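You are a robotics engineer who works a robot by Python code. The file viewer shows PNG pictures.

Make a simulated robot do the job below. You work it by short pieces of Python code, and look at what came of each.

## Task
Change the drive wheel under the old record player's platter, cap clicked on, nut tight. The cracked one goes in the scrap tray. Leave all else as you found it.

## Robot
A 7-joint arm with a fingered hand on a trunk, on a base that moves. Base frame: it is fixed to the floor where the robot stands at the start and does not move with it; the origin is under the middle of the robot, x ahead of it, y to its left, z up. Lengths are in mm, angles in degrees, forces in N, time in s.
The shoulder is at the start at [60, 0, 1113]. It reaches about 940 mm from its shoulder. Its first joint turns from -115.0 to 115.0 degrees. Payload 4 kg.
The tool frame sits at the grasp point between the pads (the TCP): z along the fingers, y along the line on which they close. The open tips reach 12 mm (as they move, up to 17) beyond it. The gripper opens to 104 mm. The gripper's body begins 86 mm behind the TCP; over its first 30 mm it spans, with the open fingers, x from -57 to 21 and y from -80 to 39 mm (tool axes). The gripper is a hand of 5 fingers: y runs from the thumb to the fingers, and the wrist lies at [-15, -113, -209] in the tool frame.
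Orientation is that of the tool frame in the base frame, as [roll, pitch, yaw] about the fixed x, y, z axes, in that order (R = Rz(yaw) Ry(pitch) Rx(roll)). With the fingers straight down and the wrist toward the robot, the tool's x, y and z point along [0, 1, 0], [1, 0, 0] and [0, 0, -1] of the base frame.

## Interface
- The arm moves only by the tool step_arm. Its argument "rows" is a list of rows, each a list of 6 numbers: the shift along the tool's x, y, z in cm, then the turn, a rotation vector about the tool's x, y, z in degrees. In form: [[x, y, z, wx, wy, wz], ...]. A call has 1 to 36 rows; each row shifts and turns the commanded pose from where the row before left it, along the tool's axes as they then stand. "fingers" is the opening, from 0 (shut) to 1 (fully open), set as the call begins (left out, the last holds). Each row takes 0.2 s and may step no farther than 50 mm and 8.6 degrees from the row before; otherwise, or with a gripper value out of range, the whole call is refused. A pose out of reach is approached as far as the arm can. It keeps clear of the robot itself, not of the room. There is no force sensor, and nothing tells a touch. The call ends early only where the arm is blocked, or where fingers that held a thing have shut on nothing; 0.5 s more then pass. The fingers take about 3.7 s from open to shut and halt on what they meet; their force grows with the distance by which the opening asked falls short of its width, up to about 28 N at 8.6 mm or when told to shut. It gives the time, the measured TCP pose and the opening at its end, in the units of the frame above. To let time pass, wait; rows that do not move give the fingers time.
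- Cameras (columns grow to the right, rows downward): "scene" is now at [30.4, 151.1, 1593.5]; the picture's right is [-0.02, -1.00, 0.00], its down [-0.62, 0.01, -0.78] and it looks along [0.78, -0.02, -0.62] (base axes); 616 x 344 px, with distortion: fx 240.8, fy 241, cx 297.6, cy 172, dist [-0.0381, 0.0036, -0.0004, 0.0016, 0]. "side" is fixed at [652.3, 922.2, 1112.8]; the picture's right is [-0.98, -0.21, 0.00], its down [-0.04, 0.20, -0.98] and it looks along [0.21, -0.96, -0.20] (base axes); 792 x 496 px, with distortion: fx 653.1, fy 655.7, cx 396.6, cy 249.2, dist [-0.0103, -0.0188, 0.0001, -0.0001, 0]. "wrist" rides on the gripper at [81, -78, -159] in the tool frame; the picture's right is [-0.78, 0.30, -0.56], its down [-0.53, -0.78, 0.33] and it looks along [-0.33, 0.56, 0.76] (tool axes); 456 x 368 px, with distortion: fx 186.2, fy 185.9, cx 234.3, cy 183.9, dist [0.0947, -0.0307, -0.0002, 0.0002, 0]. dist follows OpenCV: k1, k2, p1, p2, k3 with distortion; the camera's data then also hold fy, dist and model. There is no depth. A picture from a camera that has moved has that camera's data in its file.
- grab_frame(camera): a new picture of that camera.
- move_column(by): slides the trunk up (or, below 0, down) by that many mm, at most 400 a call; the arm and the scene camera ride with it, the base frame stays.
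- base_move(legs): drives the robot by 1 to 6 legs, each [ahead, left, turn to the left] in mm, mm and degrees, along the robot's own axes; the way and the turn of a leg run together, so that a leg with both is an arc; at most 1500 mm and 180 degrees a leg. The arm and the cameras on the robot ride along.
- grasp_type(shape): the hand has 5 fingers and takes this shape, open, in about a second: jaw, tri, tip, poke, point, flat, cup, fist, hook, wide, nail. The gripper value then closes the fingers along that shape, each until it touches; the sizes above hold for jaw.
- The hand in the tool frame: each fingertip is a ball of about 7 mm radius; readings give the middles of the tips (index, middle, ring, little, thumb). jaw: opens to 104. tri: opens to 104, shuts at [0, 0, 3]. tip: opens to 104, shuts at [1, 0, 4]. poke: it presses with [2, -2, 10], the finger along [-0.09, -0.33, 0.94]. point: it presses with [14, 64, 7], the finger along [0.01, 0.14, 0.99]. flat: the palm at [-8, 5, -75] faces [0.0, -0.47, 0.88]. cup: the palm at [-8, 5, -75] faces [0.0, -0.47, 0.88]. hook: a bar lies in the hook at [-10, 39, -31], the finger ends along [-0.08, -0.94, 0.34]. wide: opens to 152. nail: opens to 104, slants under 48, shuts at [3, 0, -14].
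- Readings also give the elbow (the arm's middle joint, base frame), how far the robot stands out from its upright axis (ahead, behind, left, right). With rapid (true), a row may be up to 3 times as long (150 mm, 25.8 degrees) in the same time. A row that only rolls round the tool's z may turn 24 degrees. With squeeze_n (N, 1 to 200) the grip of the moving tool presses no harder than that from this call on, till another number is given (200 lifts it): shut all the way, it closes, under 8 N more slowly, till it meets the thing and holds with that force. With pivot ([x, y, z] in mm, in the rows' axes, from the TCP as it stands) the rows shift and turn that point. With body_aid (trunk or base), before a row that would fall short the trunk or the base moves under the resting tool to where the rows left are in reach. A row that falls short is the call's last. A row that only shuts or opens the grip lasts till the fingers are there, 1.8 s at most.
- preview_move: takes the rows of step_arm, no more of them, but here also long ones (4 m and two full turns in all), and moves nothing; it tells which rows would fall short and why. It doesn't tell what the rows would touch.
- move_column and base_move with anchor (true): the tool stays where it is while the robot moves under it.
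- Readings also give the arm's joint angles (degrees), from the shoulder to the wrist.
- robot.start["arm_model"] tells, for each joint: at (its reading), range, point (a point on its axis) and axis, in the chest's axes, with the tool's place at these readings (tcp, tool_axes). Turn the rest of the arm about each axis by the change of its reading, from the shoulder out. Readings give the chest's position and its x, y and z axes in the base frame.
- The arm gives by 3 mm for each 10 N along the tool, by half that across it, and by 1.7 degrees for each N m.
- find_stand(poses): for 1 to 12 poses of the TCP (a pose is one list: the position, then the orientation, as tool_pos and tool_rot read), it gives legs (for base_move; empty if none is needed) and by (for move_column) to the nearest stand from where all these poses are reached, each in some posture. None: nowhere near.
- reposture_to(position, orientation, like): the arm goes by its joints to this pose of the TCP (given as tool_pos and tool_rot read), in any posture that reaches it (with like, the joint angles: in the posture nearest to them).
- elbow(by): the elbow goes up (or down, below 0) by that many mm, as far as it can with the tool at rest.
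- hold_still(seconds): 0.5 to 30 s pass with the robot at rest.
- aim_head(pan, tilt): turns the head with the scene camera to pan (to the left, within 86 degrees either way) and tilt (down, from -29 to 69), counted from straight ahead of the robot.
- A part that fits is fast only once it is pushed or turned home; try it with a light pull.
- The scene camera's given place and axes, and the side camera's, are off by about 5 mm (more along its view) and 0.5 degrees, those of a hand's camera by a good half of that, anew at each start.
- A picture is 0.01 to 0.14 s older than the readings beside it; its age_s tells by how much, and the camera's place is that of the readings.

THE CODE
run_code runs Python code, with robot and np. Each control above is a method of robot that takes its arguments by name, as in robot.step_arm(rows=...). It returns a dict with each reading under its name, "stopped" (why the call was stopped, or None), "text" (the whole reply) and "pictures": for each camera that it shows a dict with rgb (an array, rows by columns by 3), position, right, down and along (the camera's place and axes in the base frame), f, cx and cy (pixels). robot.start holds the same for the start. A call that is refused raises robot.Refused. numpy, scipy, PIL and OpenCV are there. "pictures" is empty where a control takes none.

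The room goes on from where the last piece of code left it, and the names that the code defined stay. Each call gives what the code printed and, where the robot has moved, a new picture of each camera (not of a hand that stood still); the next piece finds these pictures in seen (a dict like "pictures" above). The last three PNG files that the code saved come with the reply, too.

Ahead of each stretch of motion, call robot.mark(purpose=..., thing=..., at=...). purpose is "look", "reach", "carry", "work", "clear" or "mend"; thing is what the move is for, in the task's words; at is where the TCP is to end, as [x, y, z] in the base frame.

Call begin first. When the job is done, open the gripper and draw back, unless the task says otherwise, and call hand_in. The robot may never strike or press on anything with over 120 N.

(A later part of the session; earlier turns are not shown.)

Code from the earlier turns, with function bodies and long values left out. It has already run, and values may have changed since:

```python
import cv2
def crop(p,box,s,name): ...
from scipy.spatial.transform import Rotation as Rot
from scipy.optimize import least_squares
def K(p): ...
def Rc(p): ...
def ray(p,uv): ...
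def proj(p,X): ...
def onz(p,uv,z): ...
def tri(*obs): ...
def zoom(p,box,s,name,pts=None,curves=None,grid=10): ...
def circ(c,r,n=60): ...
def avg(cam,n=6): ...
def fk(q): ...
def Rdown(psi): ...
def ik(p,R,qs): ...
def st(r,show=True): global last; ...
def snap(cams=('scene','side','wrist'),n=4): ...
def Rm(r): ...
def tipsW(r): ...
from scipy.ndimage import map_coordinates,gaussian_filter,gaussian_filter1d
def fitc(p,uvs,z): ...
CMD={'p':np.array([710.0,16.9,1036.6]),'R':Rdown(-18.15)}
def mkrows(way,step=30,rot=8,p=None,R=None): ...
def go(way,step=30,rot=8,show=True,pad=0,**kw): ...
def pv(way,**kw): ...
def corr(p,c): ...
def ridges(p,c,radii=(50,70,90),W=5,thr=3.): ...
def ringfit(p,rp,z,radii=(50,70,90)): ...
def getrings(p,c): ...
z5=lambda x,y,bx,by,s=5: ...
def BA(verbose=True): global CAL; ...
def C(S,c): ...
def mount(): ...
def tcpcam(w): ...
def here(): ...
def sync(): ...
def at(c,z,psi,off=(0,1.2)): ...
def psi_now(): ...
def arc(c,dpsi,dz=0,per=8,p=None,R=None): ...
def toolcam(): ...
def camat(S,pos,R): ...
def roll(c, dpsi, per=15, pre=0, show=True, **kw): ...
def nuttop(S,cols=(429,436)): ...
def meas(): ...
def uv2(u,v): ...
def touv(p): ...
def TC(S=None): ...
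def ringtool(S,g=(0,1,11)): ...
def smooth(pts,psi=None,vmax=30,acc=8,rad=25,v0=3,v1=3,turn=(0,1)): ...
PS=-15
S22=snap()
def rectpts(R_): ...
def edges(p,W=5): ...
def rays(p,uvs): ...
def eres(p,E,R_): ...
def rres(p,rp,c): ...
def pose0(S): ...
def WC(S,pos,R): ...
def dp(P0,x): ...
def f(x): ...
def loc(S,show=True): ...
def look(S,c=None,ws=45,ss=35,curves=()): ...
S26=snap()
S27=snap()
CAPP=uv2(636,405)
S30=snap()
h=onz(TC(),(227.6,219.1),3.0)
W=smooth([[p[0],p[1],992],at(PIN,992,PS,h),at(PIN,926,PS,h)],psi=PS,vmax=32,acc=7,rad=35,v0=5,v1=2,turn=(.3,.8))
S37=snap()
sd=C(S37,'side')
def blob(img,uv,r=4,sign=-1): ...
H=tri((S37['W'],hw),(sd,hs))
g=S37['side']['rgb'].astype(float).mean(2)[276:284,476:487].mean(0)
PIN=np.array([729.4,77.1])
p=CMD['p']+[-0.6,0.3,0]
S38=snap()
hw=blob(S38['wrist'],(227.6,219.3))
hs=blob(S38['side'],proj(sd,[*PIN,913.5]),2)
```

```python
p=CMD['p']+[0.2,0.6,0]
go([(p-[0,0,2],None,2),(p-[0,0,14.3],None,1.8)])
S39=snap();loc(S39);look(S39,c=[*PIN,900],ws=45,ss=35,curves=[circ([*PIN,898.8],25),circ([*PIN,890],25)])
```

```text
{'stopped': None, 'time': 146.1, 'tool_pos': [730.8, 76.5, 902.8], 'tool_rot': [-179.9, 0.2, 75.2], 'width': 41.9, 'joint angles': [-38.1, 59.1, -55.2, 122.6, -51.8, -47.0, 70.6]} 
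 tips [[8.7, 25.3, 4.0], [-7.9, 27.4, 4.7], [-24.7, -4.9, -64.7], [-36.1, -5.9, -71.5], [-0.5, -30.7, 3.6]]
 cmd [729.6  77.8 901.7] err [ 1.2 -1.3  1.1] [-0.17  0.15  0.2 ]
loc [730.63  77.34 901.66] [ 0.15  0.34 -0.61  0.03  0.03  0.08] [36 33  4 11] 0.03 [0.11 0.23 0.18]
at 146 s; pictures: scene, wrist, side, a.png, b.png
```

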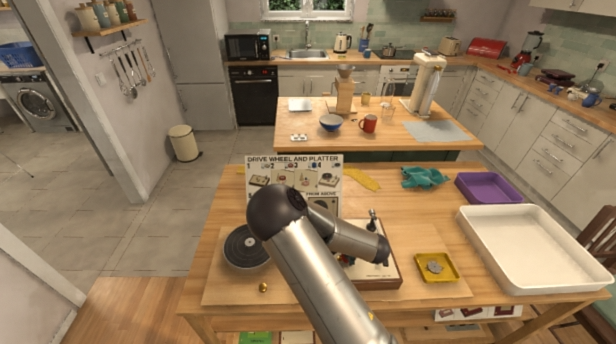

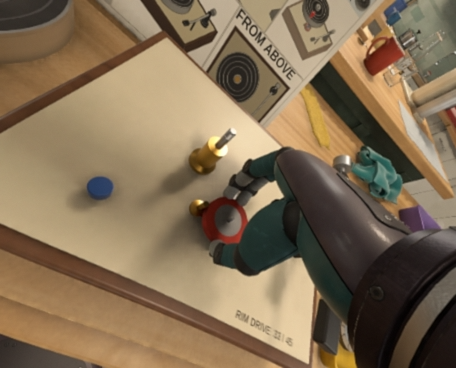

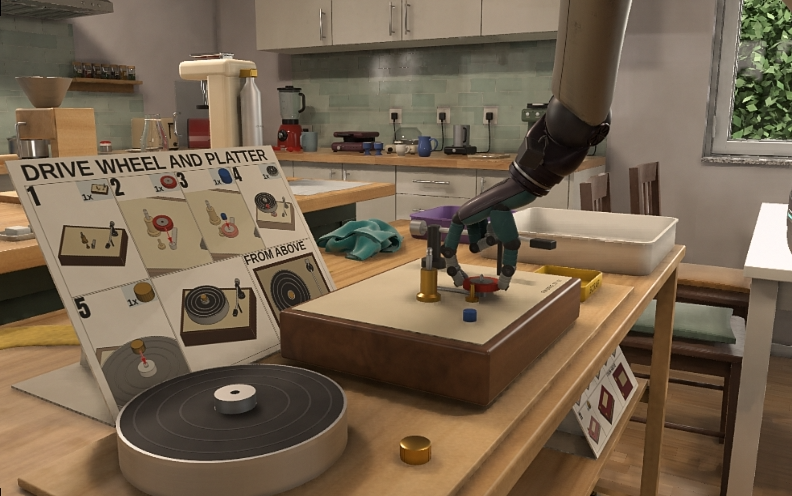

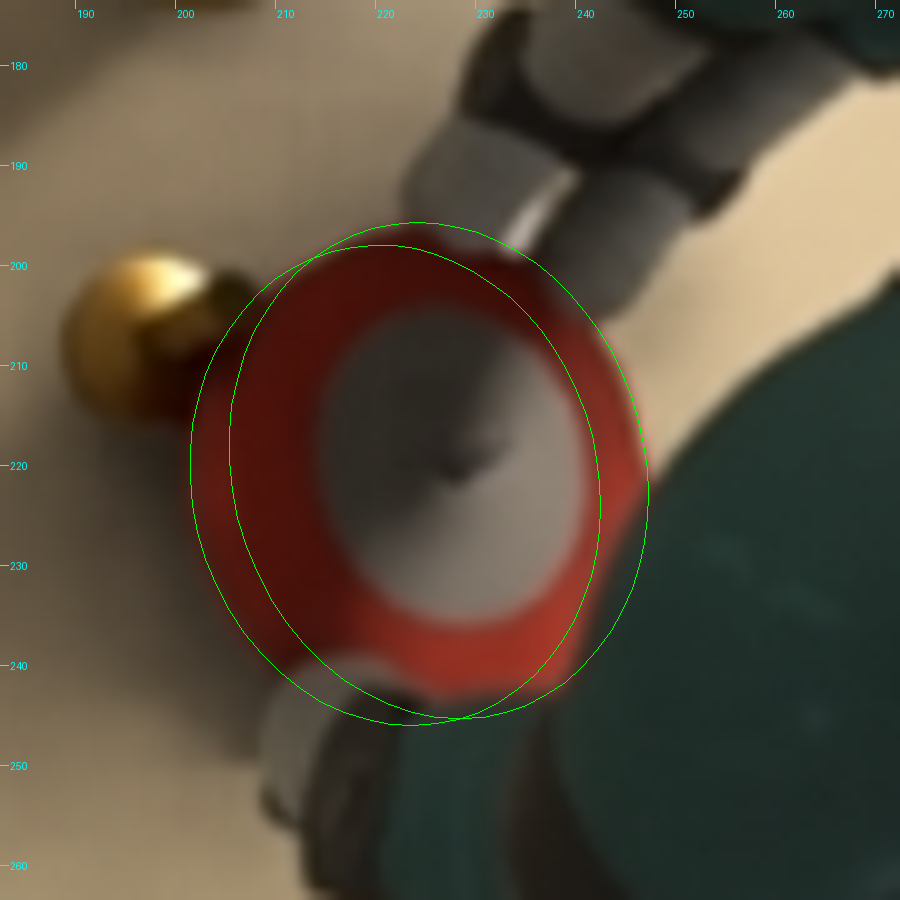

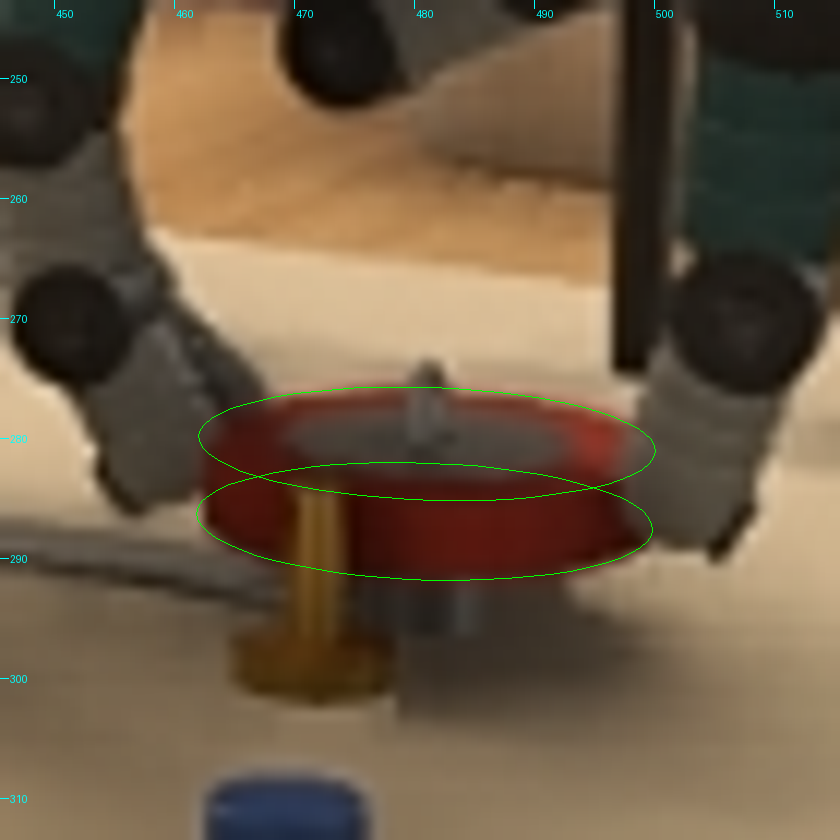

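```python
from scipy.spatial import ConvexHull
def cyl_outline(p,c,r,h,tilt=(0,0)):
    Rr=Rot.from_rotvec(np.radians([tilt[0],tilt[1],0])).as_matrix()
    X=np.r_[circ([0,0,-h/2],r,48),circ([0,0,h/2],r,48)]@Rr.T+c;uv=proj(p,X);return uv[ConvexHull(uv).vertices]
def outline_pts(p,uv0,R=18,kind='blue'):
    rgb=p['rgb'].astype(float);g=rgb[...,0] if kind=='blue' else rgb[...,2];b=(rgb[...,2]-rgb[...,0]);out=[]
    for t in np.radians(np.arange(0,360,8)):
        s=np.linspace(0,R,R*5+1);uv=np.array(uv0)+s[:,None]*[np.cos(t),np.sin(t)]
        vb=map_coordinates(b,[uv[:,1],uv[:,0]],order=1);v=map_coordinates(rgb.mean(2),[uv[:,1],uv[:,0]],order=1)
        k=np.argmax(vb<-8)
        if k<9 or k>len(s)-10: continue
        d=np.clip(np.gradient(v),0,None)[k-8:k+9]**2;out.append(np.array(uv0)+(d@s[k-8:k+9])/d.sum()*np.array([np.cos(t),np.sin(t)]))
    return np.array(out)
def sdist(poly,pts): return np.array([cv2.pointPolygonTest(poly.astype(np.float32),(float(a),float(b)),True) for a,b in pts])
def fitcyl(views,c0,r,h,free_rh=False):
    f=lambda x:np.concatenate([sdist(cyl_outline(p,c0+x[:3]-10,r+(x[3]-10)*free_rh,h+(x[4]-10)*free_rh),pts) for p,pts in views])
    s=least_squares(f,np.full(5,10.),diff_step=3e-3,loss='soft_l1',f_scale=.3);return c0+s.x[:3]-10,(s.x[3:]-10+[r,h]),s.fun.std()
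c0=np.array([*CAPP,885.])+[2,0,0]
vw=[(q,outline_pts(q,proj(q,c0))) for q in (S39['W'],S38['W'],S37['W'],C(S39,'side'))]
res=fitcyl(vw,c0,8,12,True);print(res);CAPC=res[0]
robot.mark(purpose='clear',thing='new drive wheel',at=[729,77,925])
p=CMD['p'].copy()
go([(p,None),(p,None),(p+[0,0,3],None),(p+[0,0,12],None)],fingers=0.56,show=False)
robot.mark(purpose='reach',thing='cap',at=[*CAPC[:2].round(),892])
off=(0,1.5)
W=smooth([[p[0],p[1],934],[*uv2(638,318),934],at(CAPC,932,PS,off),at(CAPC,899,PS,off)],vmax=25,acc=7,rad=16,v0=8,v1=2)
go(W,fingers=0.28,pad=2)
S40=snap();loc(S40);look(S40,c=CAPC,ws=45,ss=55,curves=[circ(CAPC+[0,0,6],8)])
```

```text
(array([732.28, 187.45, 884.96]), array([ 7.79, 11.66]), np.float64(0.19062438816713687))
{'stopped': None, 'time': 150.3, 'tool_pos': [730.5, 187.1, 899.0], 'tool_rot': [-179.9, 0.2, 75.2], 'width': 27.4, 'joint angles': [-58.2, 57.1, -53.7, 128.5, -41.7, -37.2, 75.5]} 
 tips [[8.0, 21.9, 3.8], [-8.7, 20.5, 4.6], [-24.8, -6.8, -54.7], [-37.5, -8.3, -61.7], [0.2, -21.7, 3.4]]
 cmd [730.8 187.8 899. ] err [-0.3 -0.7  0. ] [-0.17  0.15  0.2 ]
loc [731.3  187.13 898.83] [ 0.52  0.1   0.06 -0.01  0.    0.09] [37 40  0  0] 0.04 [0.15 0.11 0.6 ]
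at 150 s; pictures: scene, wrist, side, a.png, b.png
```

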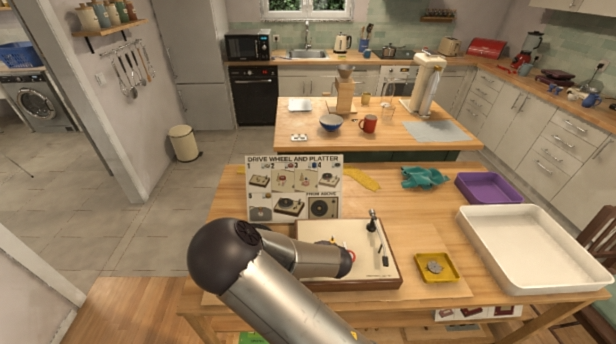

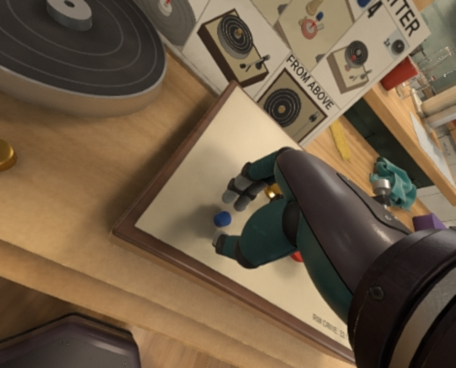

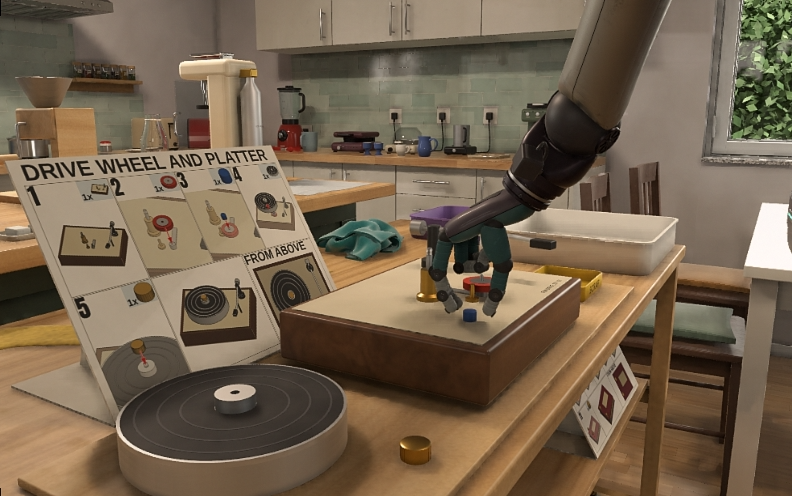

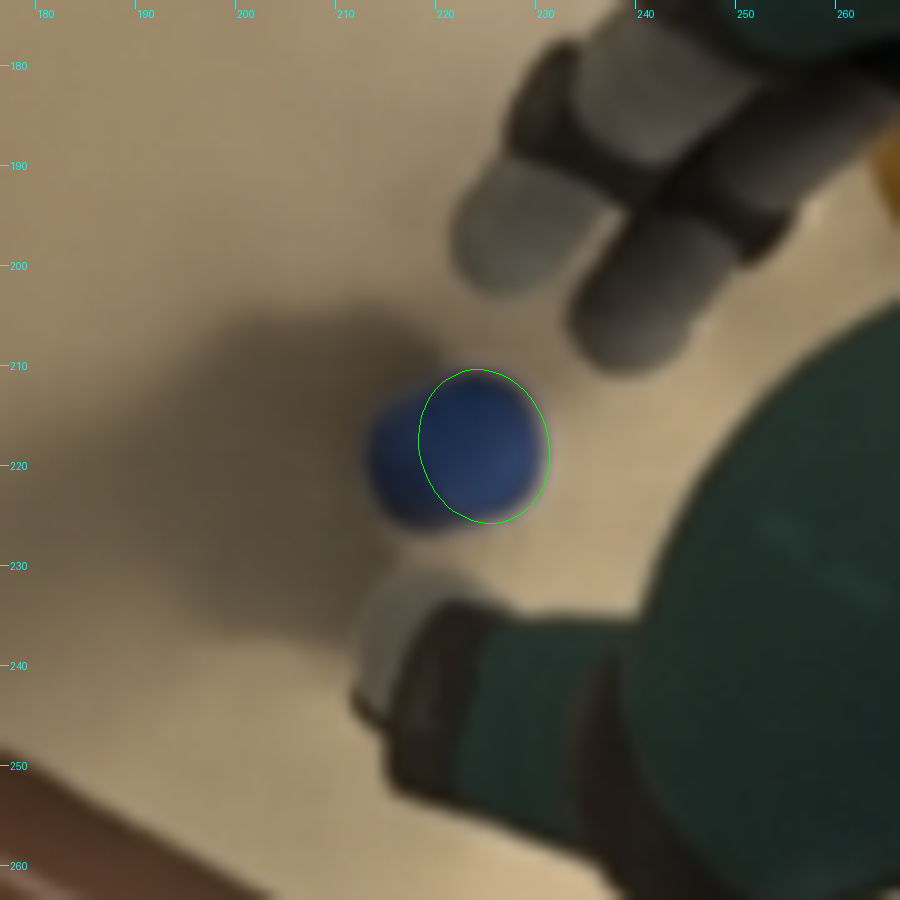

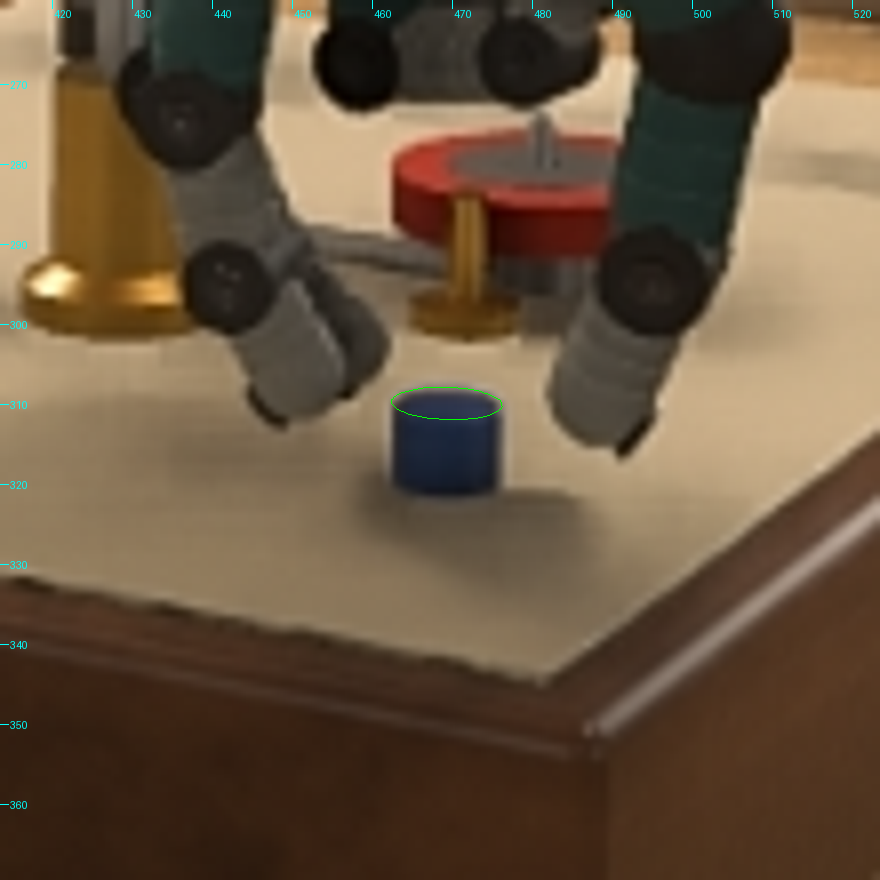

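```python
go([(CMD['p']+[-0.3,0.7,-7.4],None,2.5)],fingers=0.22)
S41=snap();loc(S41)
go([(CMD['p'],None)],fingers=0.0,squeeze_n=10)
S42=snap();loc(S42);look(S42,c=CAPC,ws=30,ss=30,curves=[circ(CAPC+[0,0,6],8),circ(CAPC-[0,0,6],8)])
```

```text
{'stopped': None, 'time': 151.5, 'tool_pos': [730.6, 188.0, 890.7], 'tool_rot': [-179.9, 0.1, 75.2], 'width': 23.6, 'joint angles': [-58.0, 58.7, -53.0, 128.2, -39.9, -37.9, 75.0]} 
 tips [[7.9, 18.5, 3.9], [-9.1, 18.7, 4.0], [-24.9, -8.0, -55.8], [-35.7, -8.0, -62.4], [0.3, -19.1, 2.0]]
 cmd [730.5 188.5 891.6] err [ 0.1 -0.5 -0.9] [-0.07  0.12  0.2 ]
loc [731.24 188.31 891.39] [ 0.43  0.    0.07 -0.02  0.    0.13] [35 40  0  0] 0.04 [0.15 0.11 0.6 ]
{'stopped': None, 'time': 153.1, 'tool_pos': [730.4, 187.7, 891.0], 'tool_rot': [-179.9, 0.1, 75.2], 'width': 7.5, 'joint angles': [-58.0, 58.7, -53.0, 128.2, -39.9, -37.9, 74.9]} 
 tips [[8.4, 9.9, 4.0], [-10.0, 10.0, 4.3], [-25.3, -7.6, -61.8], [-35.9, -8.3, -67.4], [0.4, -11.7, 2.1]]
 cmd [730.5 188.5 891.6] err [-0.1 -0.8 -0.6] [-0.07  0.12  0.2 ]
loc [731.03 188.   891.7 ] [ 0.44 -0.01  0.07 -0.01  0.    0.11] [35 40  0  0] 0.04 [0.15 0.11 0.6 ]
at 153 s; pictures: scene, wrist, side, a.png, b.png
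```

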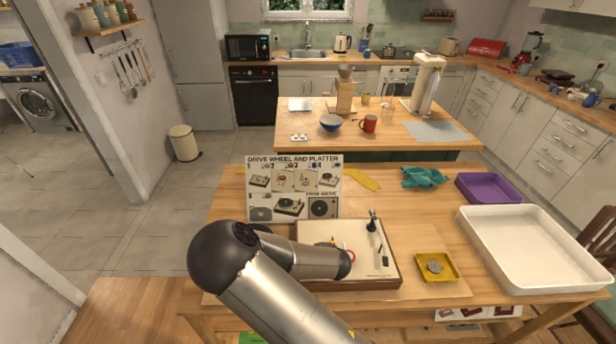

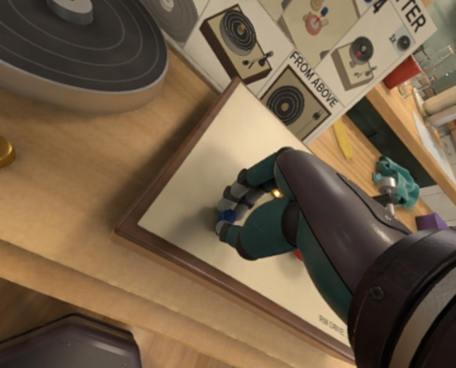

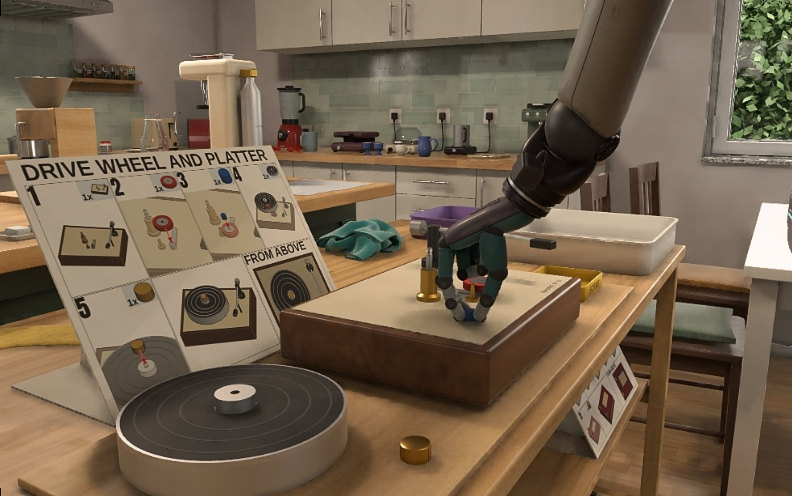

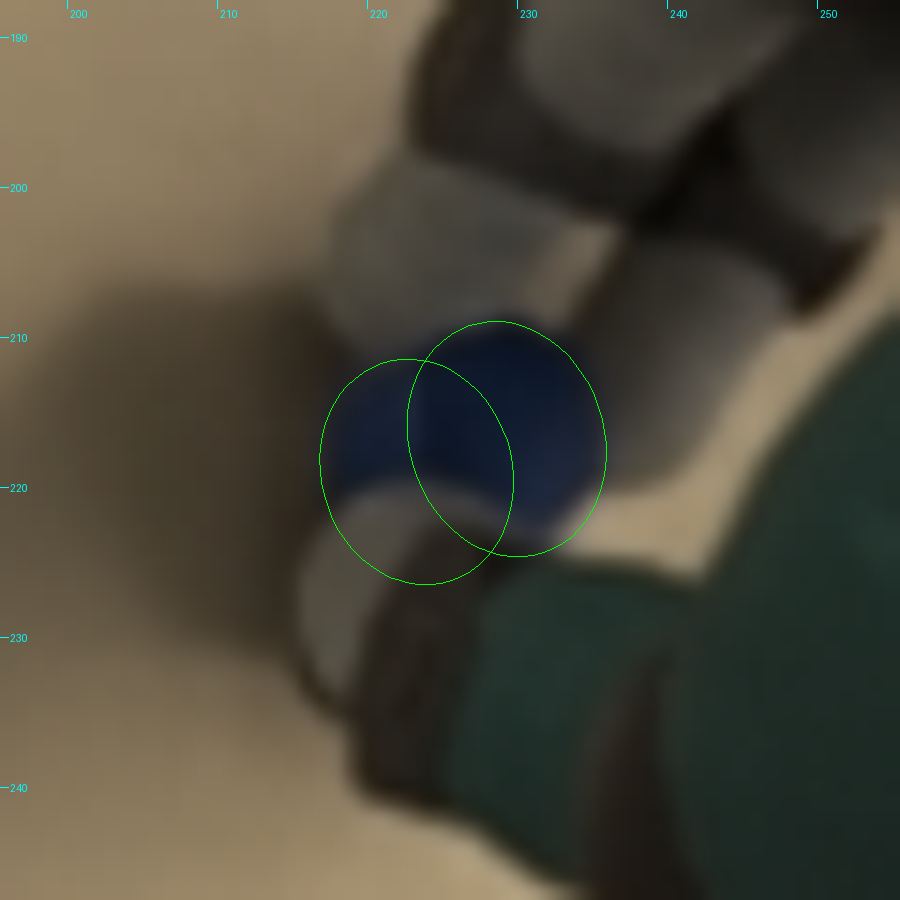

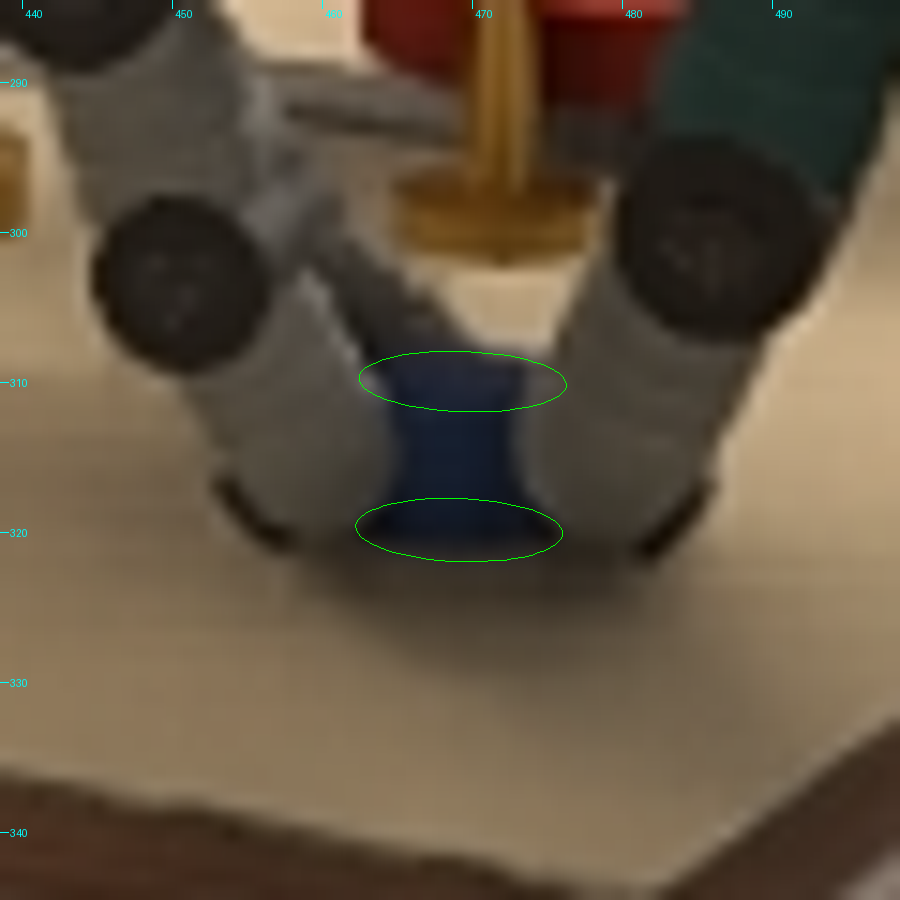

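```python
robot.mark(purpose='carry',thing='cap',at=[727,78,912])
CMD['p']=S42['pose'][0].copy();off=(-0.2,2.1)
p=CMD['p'].copy()
W=smooth([[p[0],p[1],934],[*uv2(640,322),936],at(PIN,936,PS,off),at(PIN,924.5,PS,off)],vmax=22,acc=6,rad=14,v0=3,v1=1.5)
go(W,pad=2)
S43=snap();loc(S43);c=S43['pose'][0]+S43['pose'][1]@[-0.2,2.1,6.7];print(c)
look(S43,c=[*PIN,915],ws=30,ss=30,curves=[circ(c+[0,0,6],8),circ(c-[0,0,6],8),circ([*PIN,908],.6)])
```

```text
{'stopped': None, 'time': 155.8, 'tool_pos': [727.9, 77.9, 923.2], 'tool_rot': [-179.9, 0.1, 75.2], 'width': 7.4, 'joint angles': [-39.1, 55.1, -57.2, 123.8, -56.2, -45.8, 72.3]} 
 tips [[8.4, 9.9, 4.0], [-10.0, 10.0, 4.3], [-24.0, -4.6, -64.2], [-37.1, -6.2, -71.2], [0.6, -11.9, 3.0]]
 cmd [727.4  77.8 924.5] err [ 0.5  0.1 -1.3] [-0.07  0.12  0.2 ]
loc [727.32  77.34 923.55] [-0.34  0.17  0.28  0.    0.05  0.11] [37 34  5  9] 0.03 [0.13 0.24 0.21]
[729.28  76.6  916.84]
at 156 s; pictures: scene, wrist, side, a.png, b.png
```

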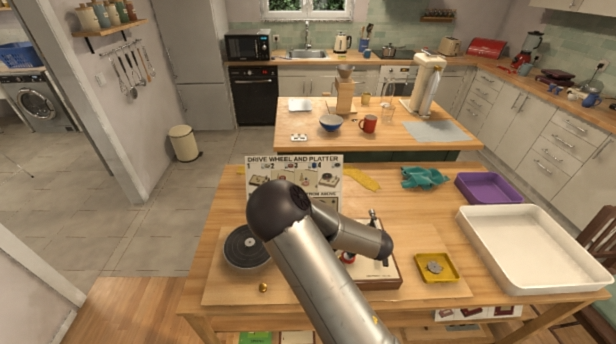

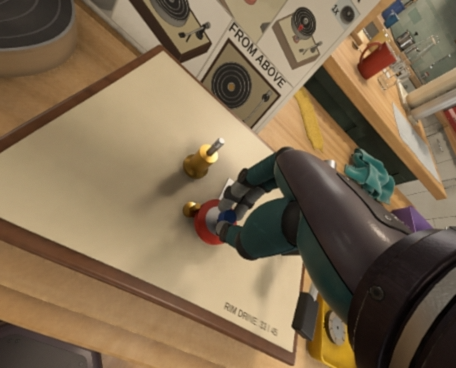

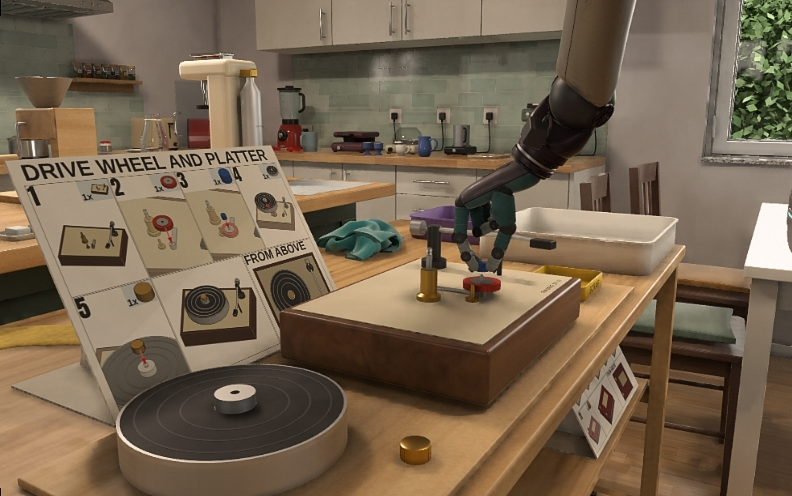

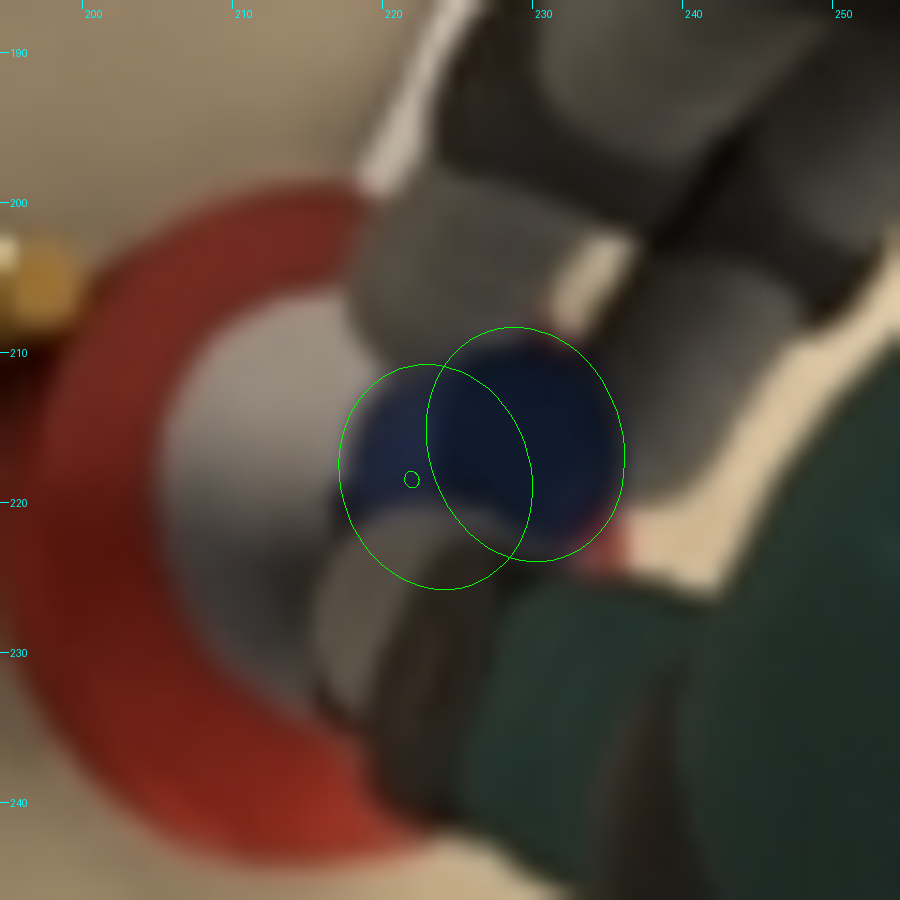

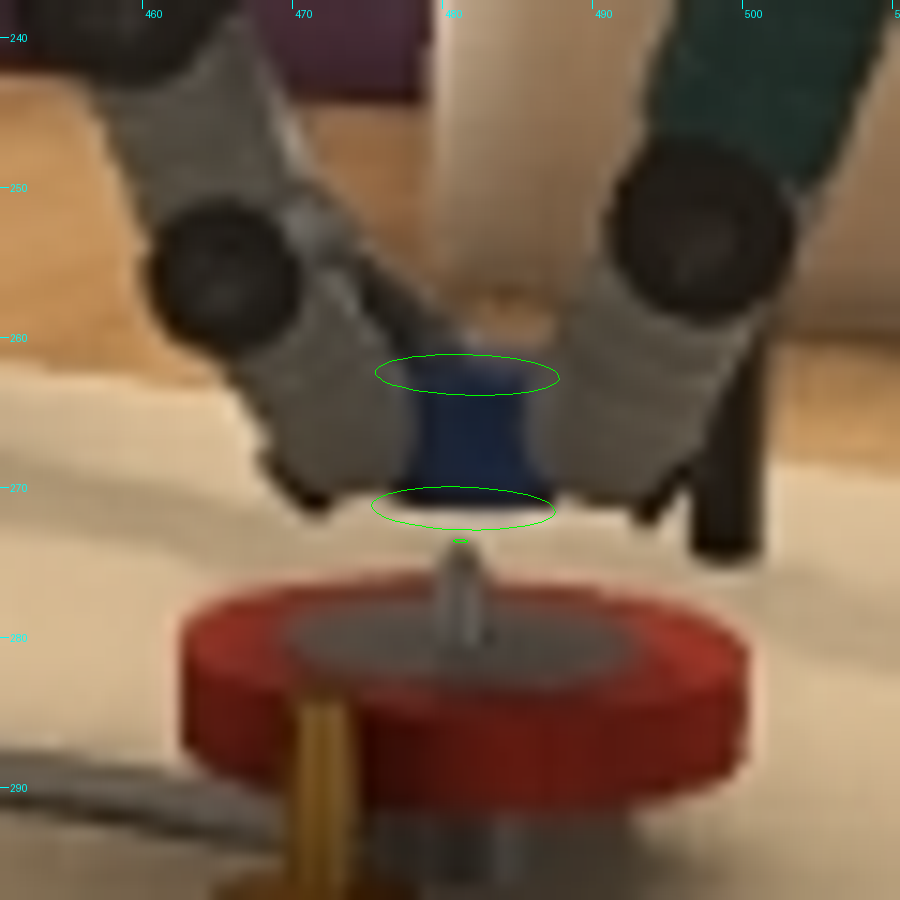

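```python
CMD['p']=S43['pose'][0].copy()
p=CMD['p']+[0.1,0.3,0]
go([(p-[0,0,7.5],None,1.25)])
S44=snap();loc(S44);c=S44['pose'][0]+S44['pose'][1]@[-0.2,2.1,6.7];print(c)
look(S44,c=[*PIN,910],ws=30,ss=30,curves=[circ(c+[0,0,6],8),circ(c-[0,0,6],8)])
```

```text
{'stopped': None, 'time': 157.6, 'tool_pos': [727.0, 77.4, 916.5], 'tool_rot': [-179.9, 0.2, 75.2], 'width': 7.3, 'joint angles': [-38.7, 56.4, -56.4, 123.6, -54.4, -46.2, 71.3]} 
 tips [[9.7, 10.2, 3.2], [-10.0, 10.0, 4.3], [-25.7, -3.6, -66.0], [-36.8, -5.2, -71.6], [-1.3, -12.6, 3.1]]
 cmd [727.4  77.6 916. ] err [-0.4 -0.2  0.5] [-0.17  0.15  0.2 ]
loc [727.58  77.58 915.63] [-0.31  0.05 -0.12  0.    0.06  0.1 ] [36 34  7  8] 0.03 [0.12 0.23 0.21]
[729.55  76.85 908.93]
at 158 s; pictures: scene, wrist, side, a.png, b.png
```

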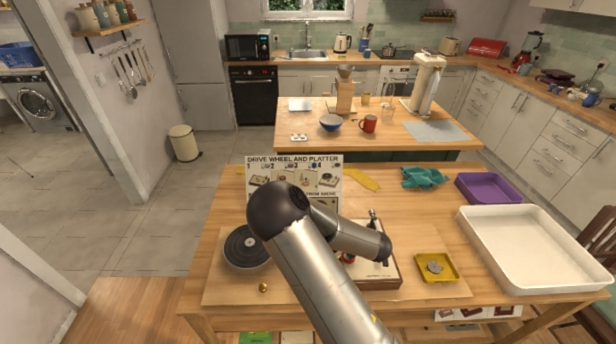

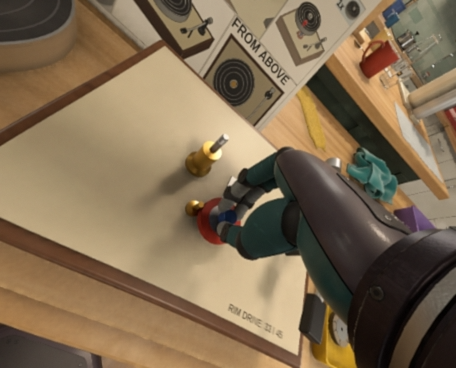

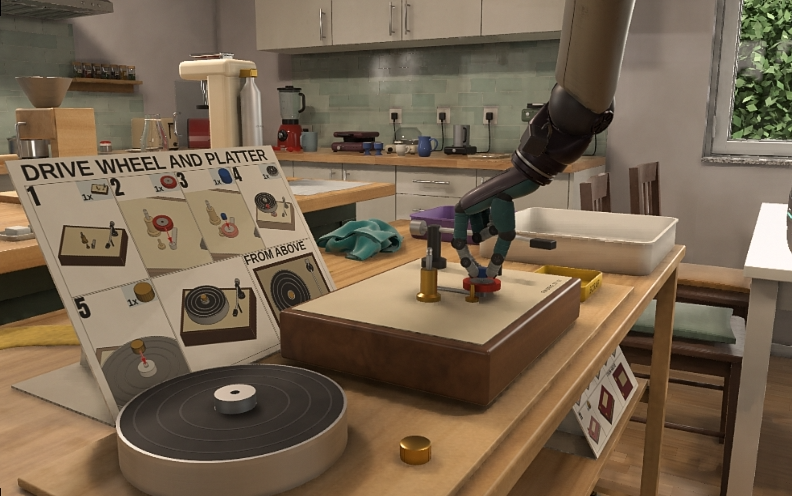

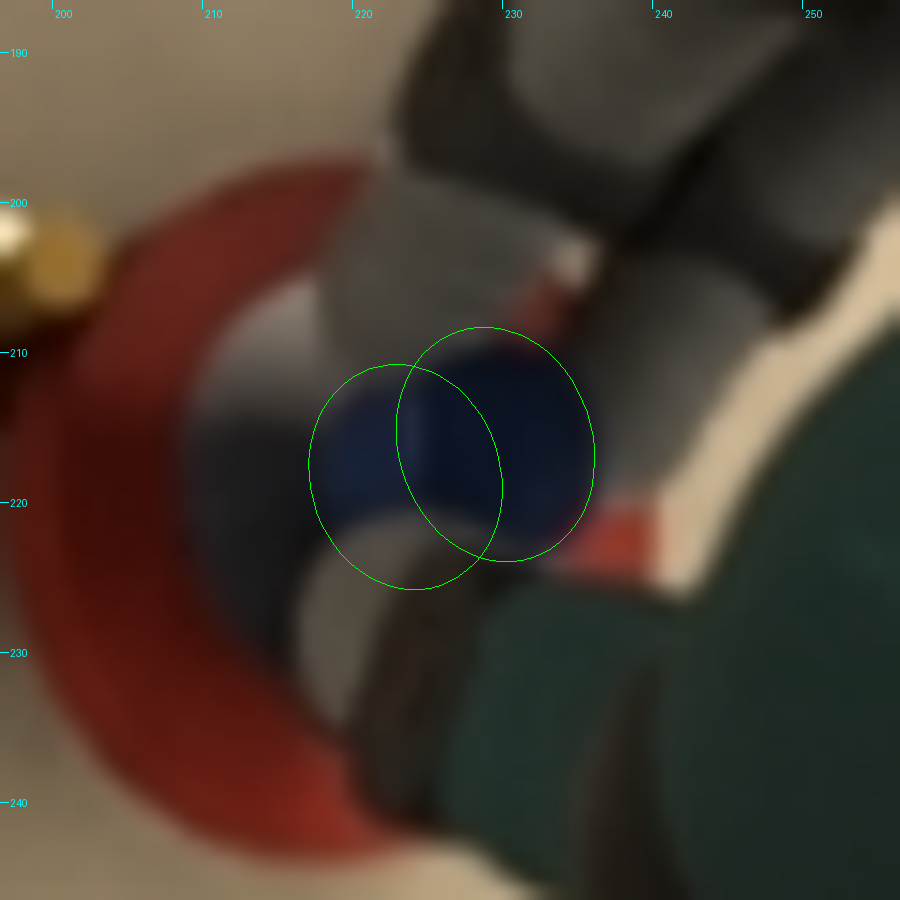

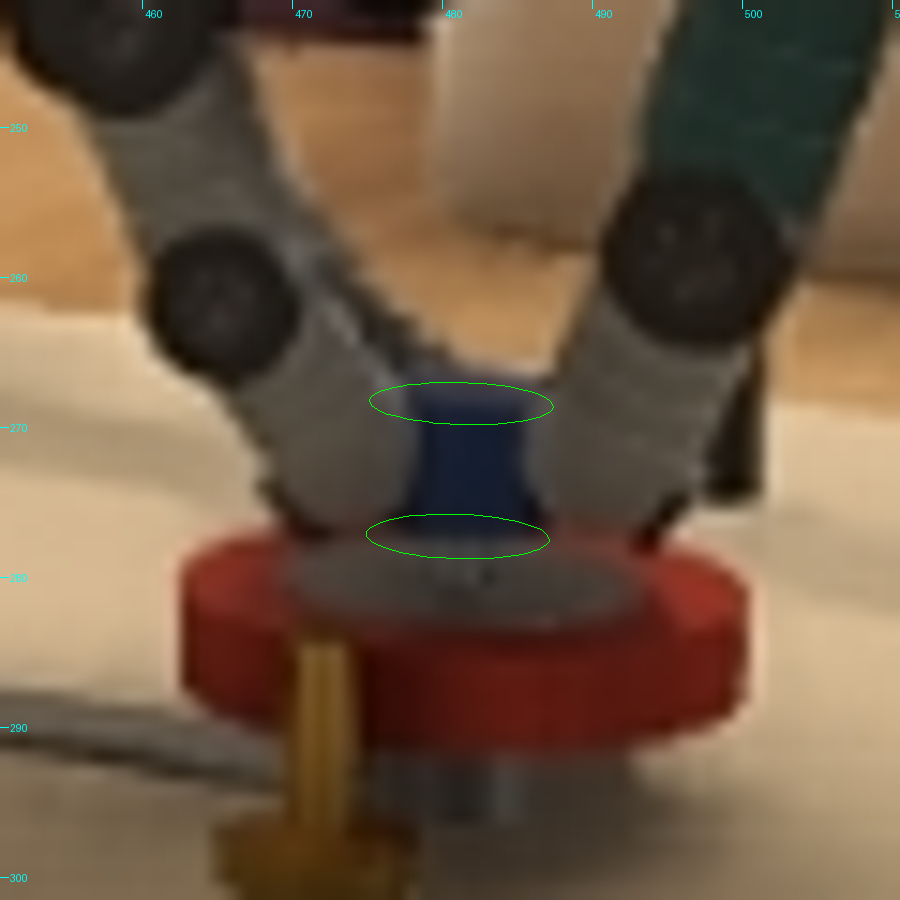

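```python
robot.mark(purpose='work',thing='cap',at=[727,78,910])
go([(CMD['p']+[0,0.2,-6.8],None,1.2)],fingers=0.0,squeeze_n=19)
S45=snap();loc(S45)
look(S45,c=[*PIN,906],ws=30,ss=30,curves=[circ([*PIN,911.3],8),circ([*PIN,899.3],8)])
def prof(S,c0=480,c1=484): 
    a=S['side']['rgb'].astype(float)[264:286,c0:c1].mean(1);return np.array([np.arange(264,286),a[:,0].round(),a[:,2].round()]).astype(int)
print(prof(S22));print(prof(S26));print(prof(S45))
```

```text
{'stopped': None, 'time': 159.1, 'tool_pos': [728.2, 77.2, 911.3], 'tool_rot': [-179.9, 0.2, 75.2], 'width': 7.6, 'joint angles': [-38.3, 57.3, -55.8, 123.4, -53.3, -46.5, 70.8]} 
 tips [[8.2, 10.2, 2.4], [-7.6, 9.9, 2.4], [-25.7, -3.6, -66.0], [-36.8, -5.2, -71.6], [-0.7, -10.8, 1.1]]
 cmd [727.4  77.8 909.2] err [ 0.8 -0.6  2.1] [-0.17  0.15  0.2 ]
loc [727.81  77.05 910.76] [ 0.    0.02 -0.26  0.02  0.01  0.12] [36 34  4  9] 0.03 [0.11 0.23 0.2 ]
[[264 265 266 267 268 269 270 271 272 273 274 275 276 277 278 279 280 281 282 283 284 285]
 [192 190 215 220 216 210 116  60  50  34  28  27  26  25  22  22  21  26  41  50  55  56]
 [ 93  98 136 149 154 168 108  78  80  65  59  59  58  56  52  50  45  42  44  43  40  36]]
[[264 265 266 267 268 269 270 271 272 273 274 275 276 277 278 279 280 281 282 283 284 285]
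 [192 189 216 213 166 129  79  50  37  28  21  21  20  19  18  17  16  20  25  41  36  47]
 [ 94  99 140 153 120 101  70  55  53  51  47  48  47  46  44  43  40  37  31  37  25  29]]
[[264 265 266 267 268 269 270 271 272 273 274 275 276 277 278 279 280 281 282 283 284 285]
 [191 188 212 215 185 108  51  35  32  25  24  24  22  21  20  20  24  18  24  46  41  56]
 [ 92  97 134 152 142  89  51  48  53  50  50  49  48  47  45  44  40  26  22  29   8   5]]
at 159 s; pictures: scene, wrist, side, a.png, b.png
```

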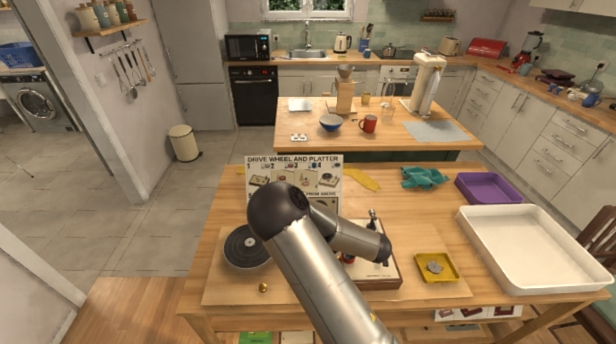

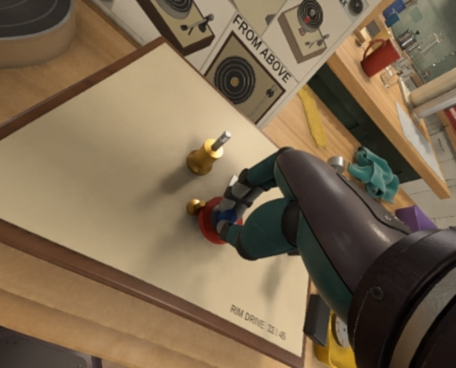

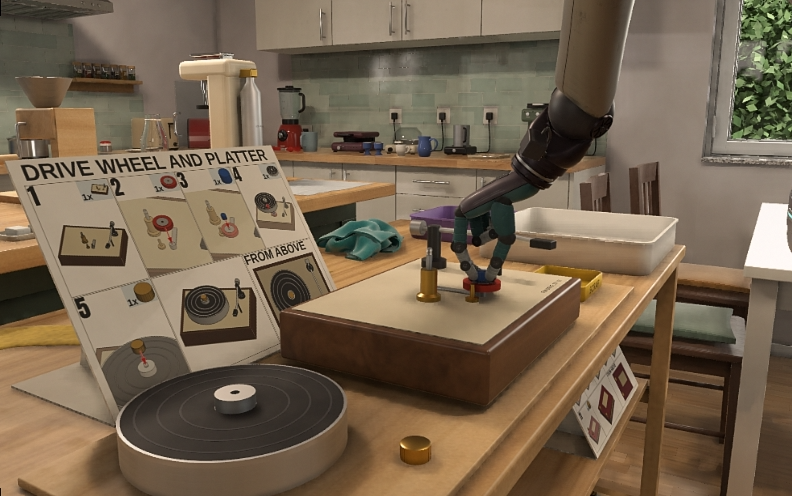

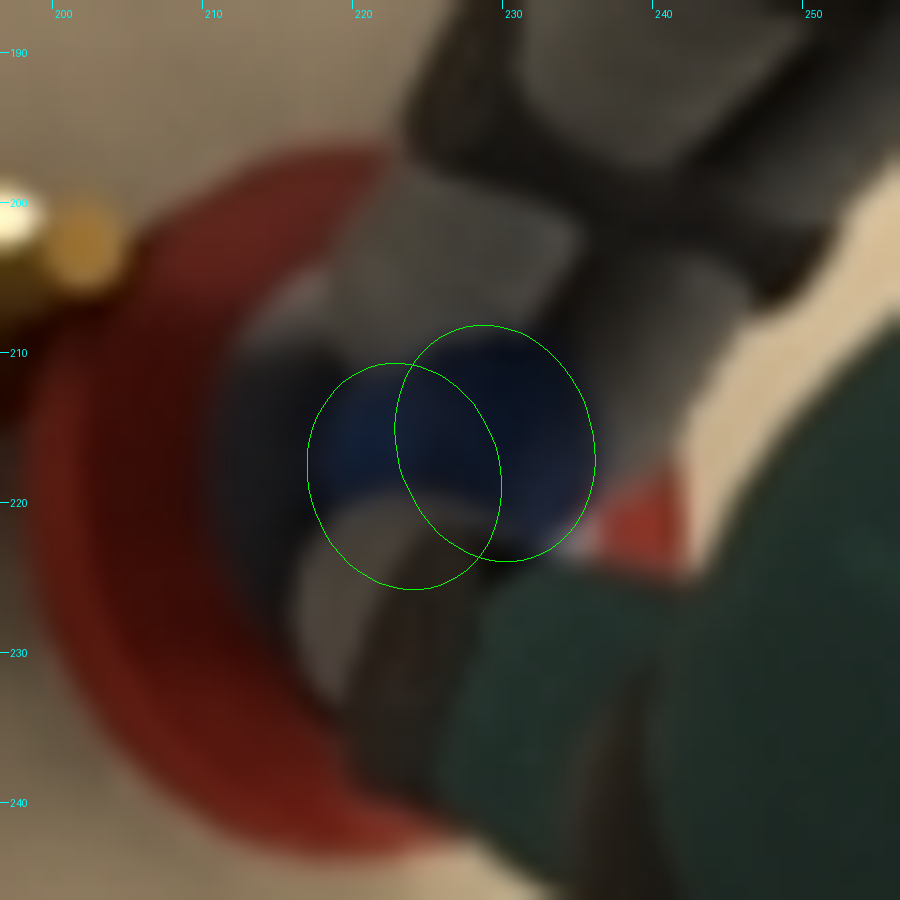

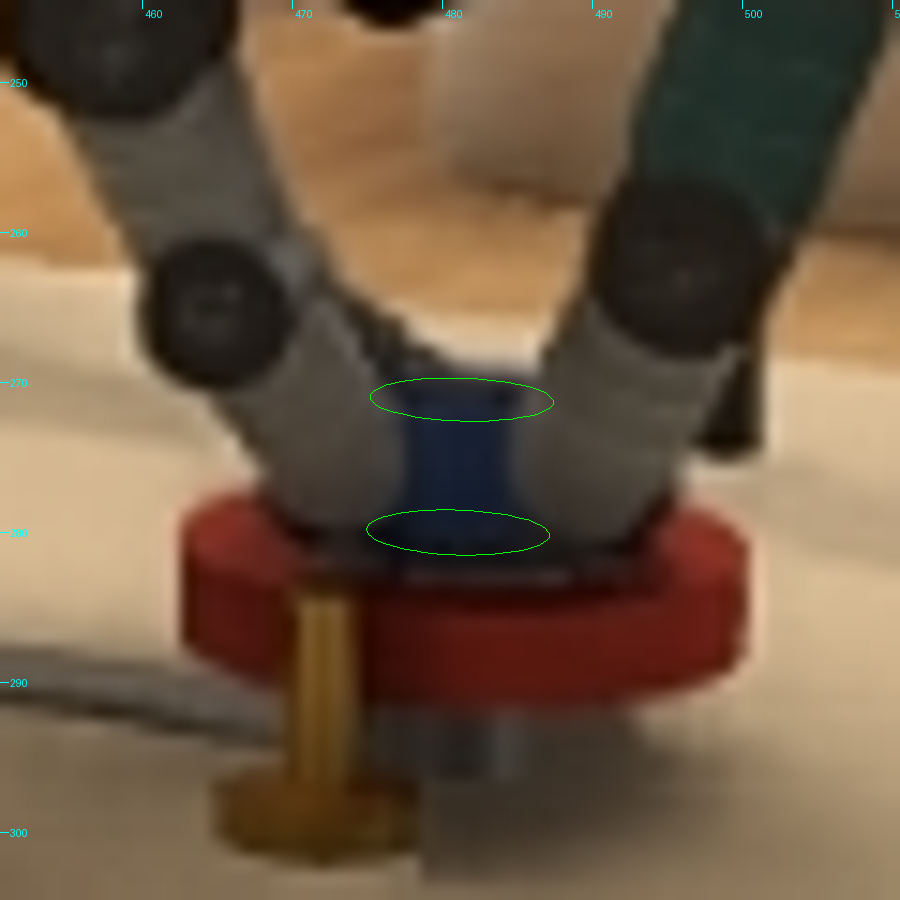

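```python
p=CMD['p'].copy()
go([([p[0],p[1],912],None),([p[0],p[1],912.5],None),([p[0],p[1],913],None),([p[0],p[1],928],None,5)],fingers=0.2)
S46=snap();loc(S46);print(prof(S46))
go([(CMD['p'],None)],fingers=0.0,squeeze_n=19)
S47=snap();loc(S47)
look(S47,c=[*PIN,915],ws=30,ss=30,curves=[circ([*PIN,911.3],8),circ([*PIN,899.3],8)])
```

```text
{'stopped': None, 'time': 160.8, 'tool_pos': [727.8, 78.1, 928.3], 'tool_rot': [-179.9, 0.1, 75.2], 'width': 22.5, 'joint angles': [-39.5, 54.4, -57.8, 123.8, -57.3, -45.5, 73.0]} 
 tips [[8.3, 17.2, 3.6], [-9.3, 17.9, 3.7], [-25.7, -6.5, -55.9], [-36.1, -9.2, -63.0], [1.0, -17.5, 2.7]]
 cmd [727.4  77.8 928. ] err [0.4 0.3 0.3] [-0.07  0.12  0.2 ]
loc [727.62  77.92 927.86] [-0.04  0.29 -0.43  0.02  0.07  0.12] [37 35  5 10] 0.03 [0.13 0.25 0.22]
[[264 265 266 267 268 269 270 271 272 273 274 275 276 277 278 279 280 281 282 283 284 285]
 [193 190 214 218 206 143  64  53  36  30  30  30  28  27  26  25  27  37  42  56  60  72]
 [ 94  98 134 151 160 127  78  79  64  57  56  56  55  54  53  50  44  42  33  32  16  13]]
{'stopped': None, 'time': 162.4, 'tool_pos': [727.4, 78.1, 928.1], 'tool_rot': [-179.9, 0.1, 75.2], 'width': 0.0, 'joint angles': [-39.5, 54.4, -57.8, 123.9, -57.1, -45.5, 72.9]} 
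 tips [[8.7, 3.0, 4.2], [-9.4, 1.6, 3.5], [-24.8, -6.9, -58.5], [-36.0, -8.6, -64.1], [-0.6, -5.1, 2.3]]
 cmd [727.4  77.8 928. ] err [-0.   0.3  0.1] [-0.07  0.12  0.2 ]
loc [727.31  77.83 927.69] [-0.01  0.2  -0.4   0.02  0.06  0.1 ] [37 35  4 10] 0.03 [0.13 0.25 0.22]
at 162 s; pictures: scene, wrist, side, a.png, b.png
```

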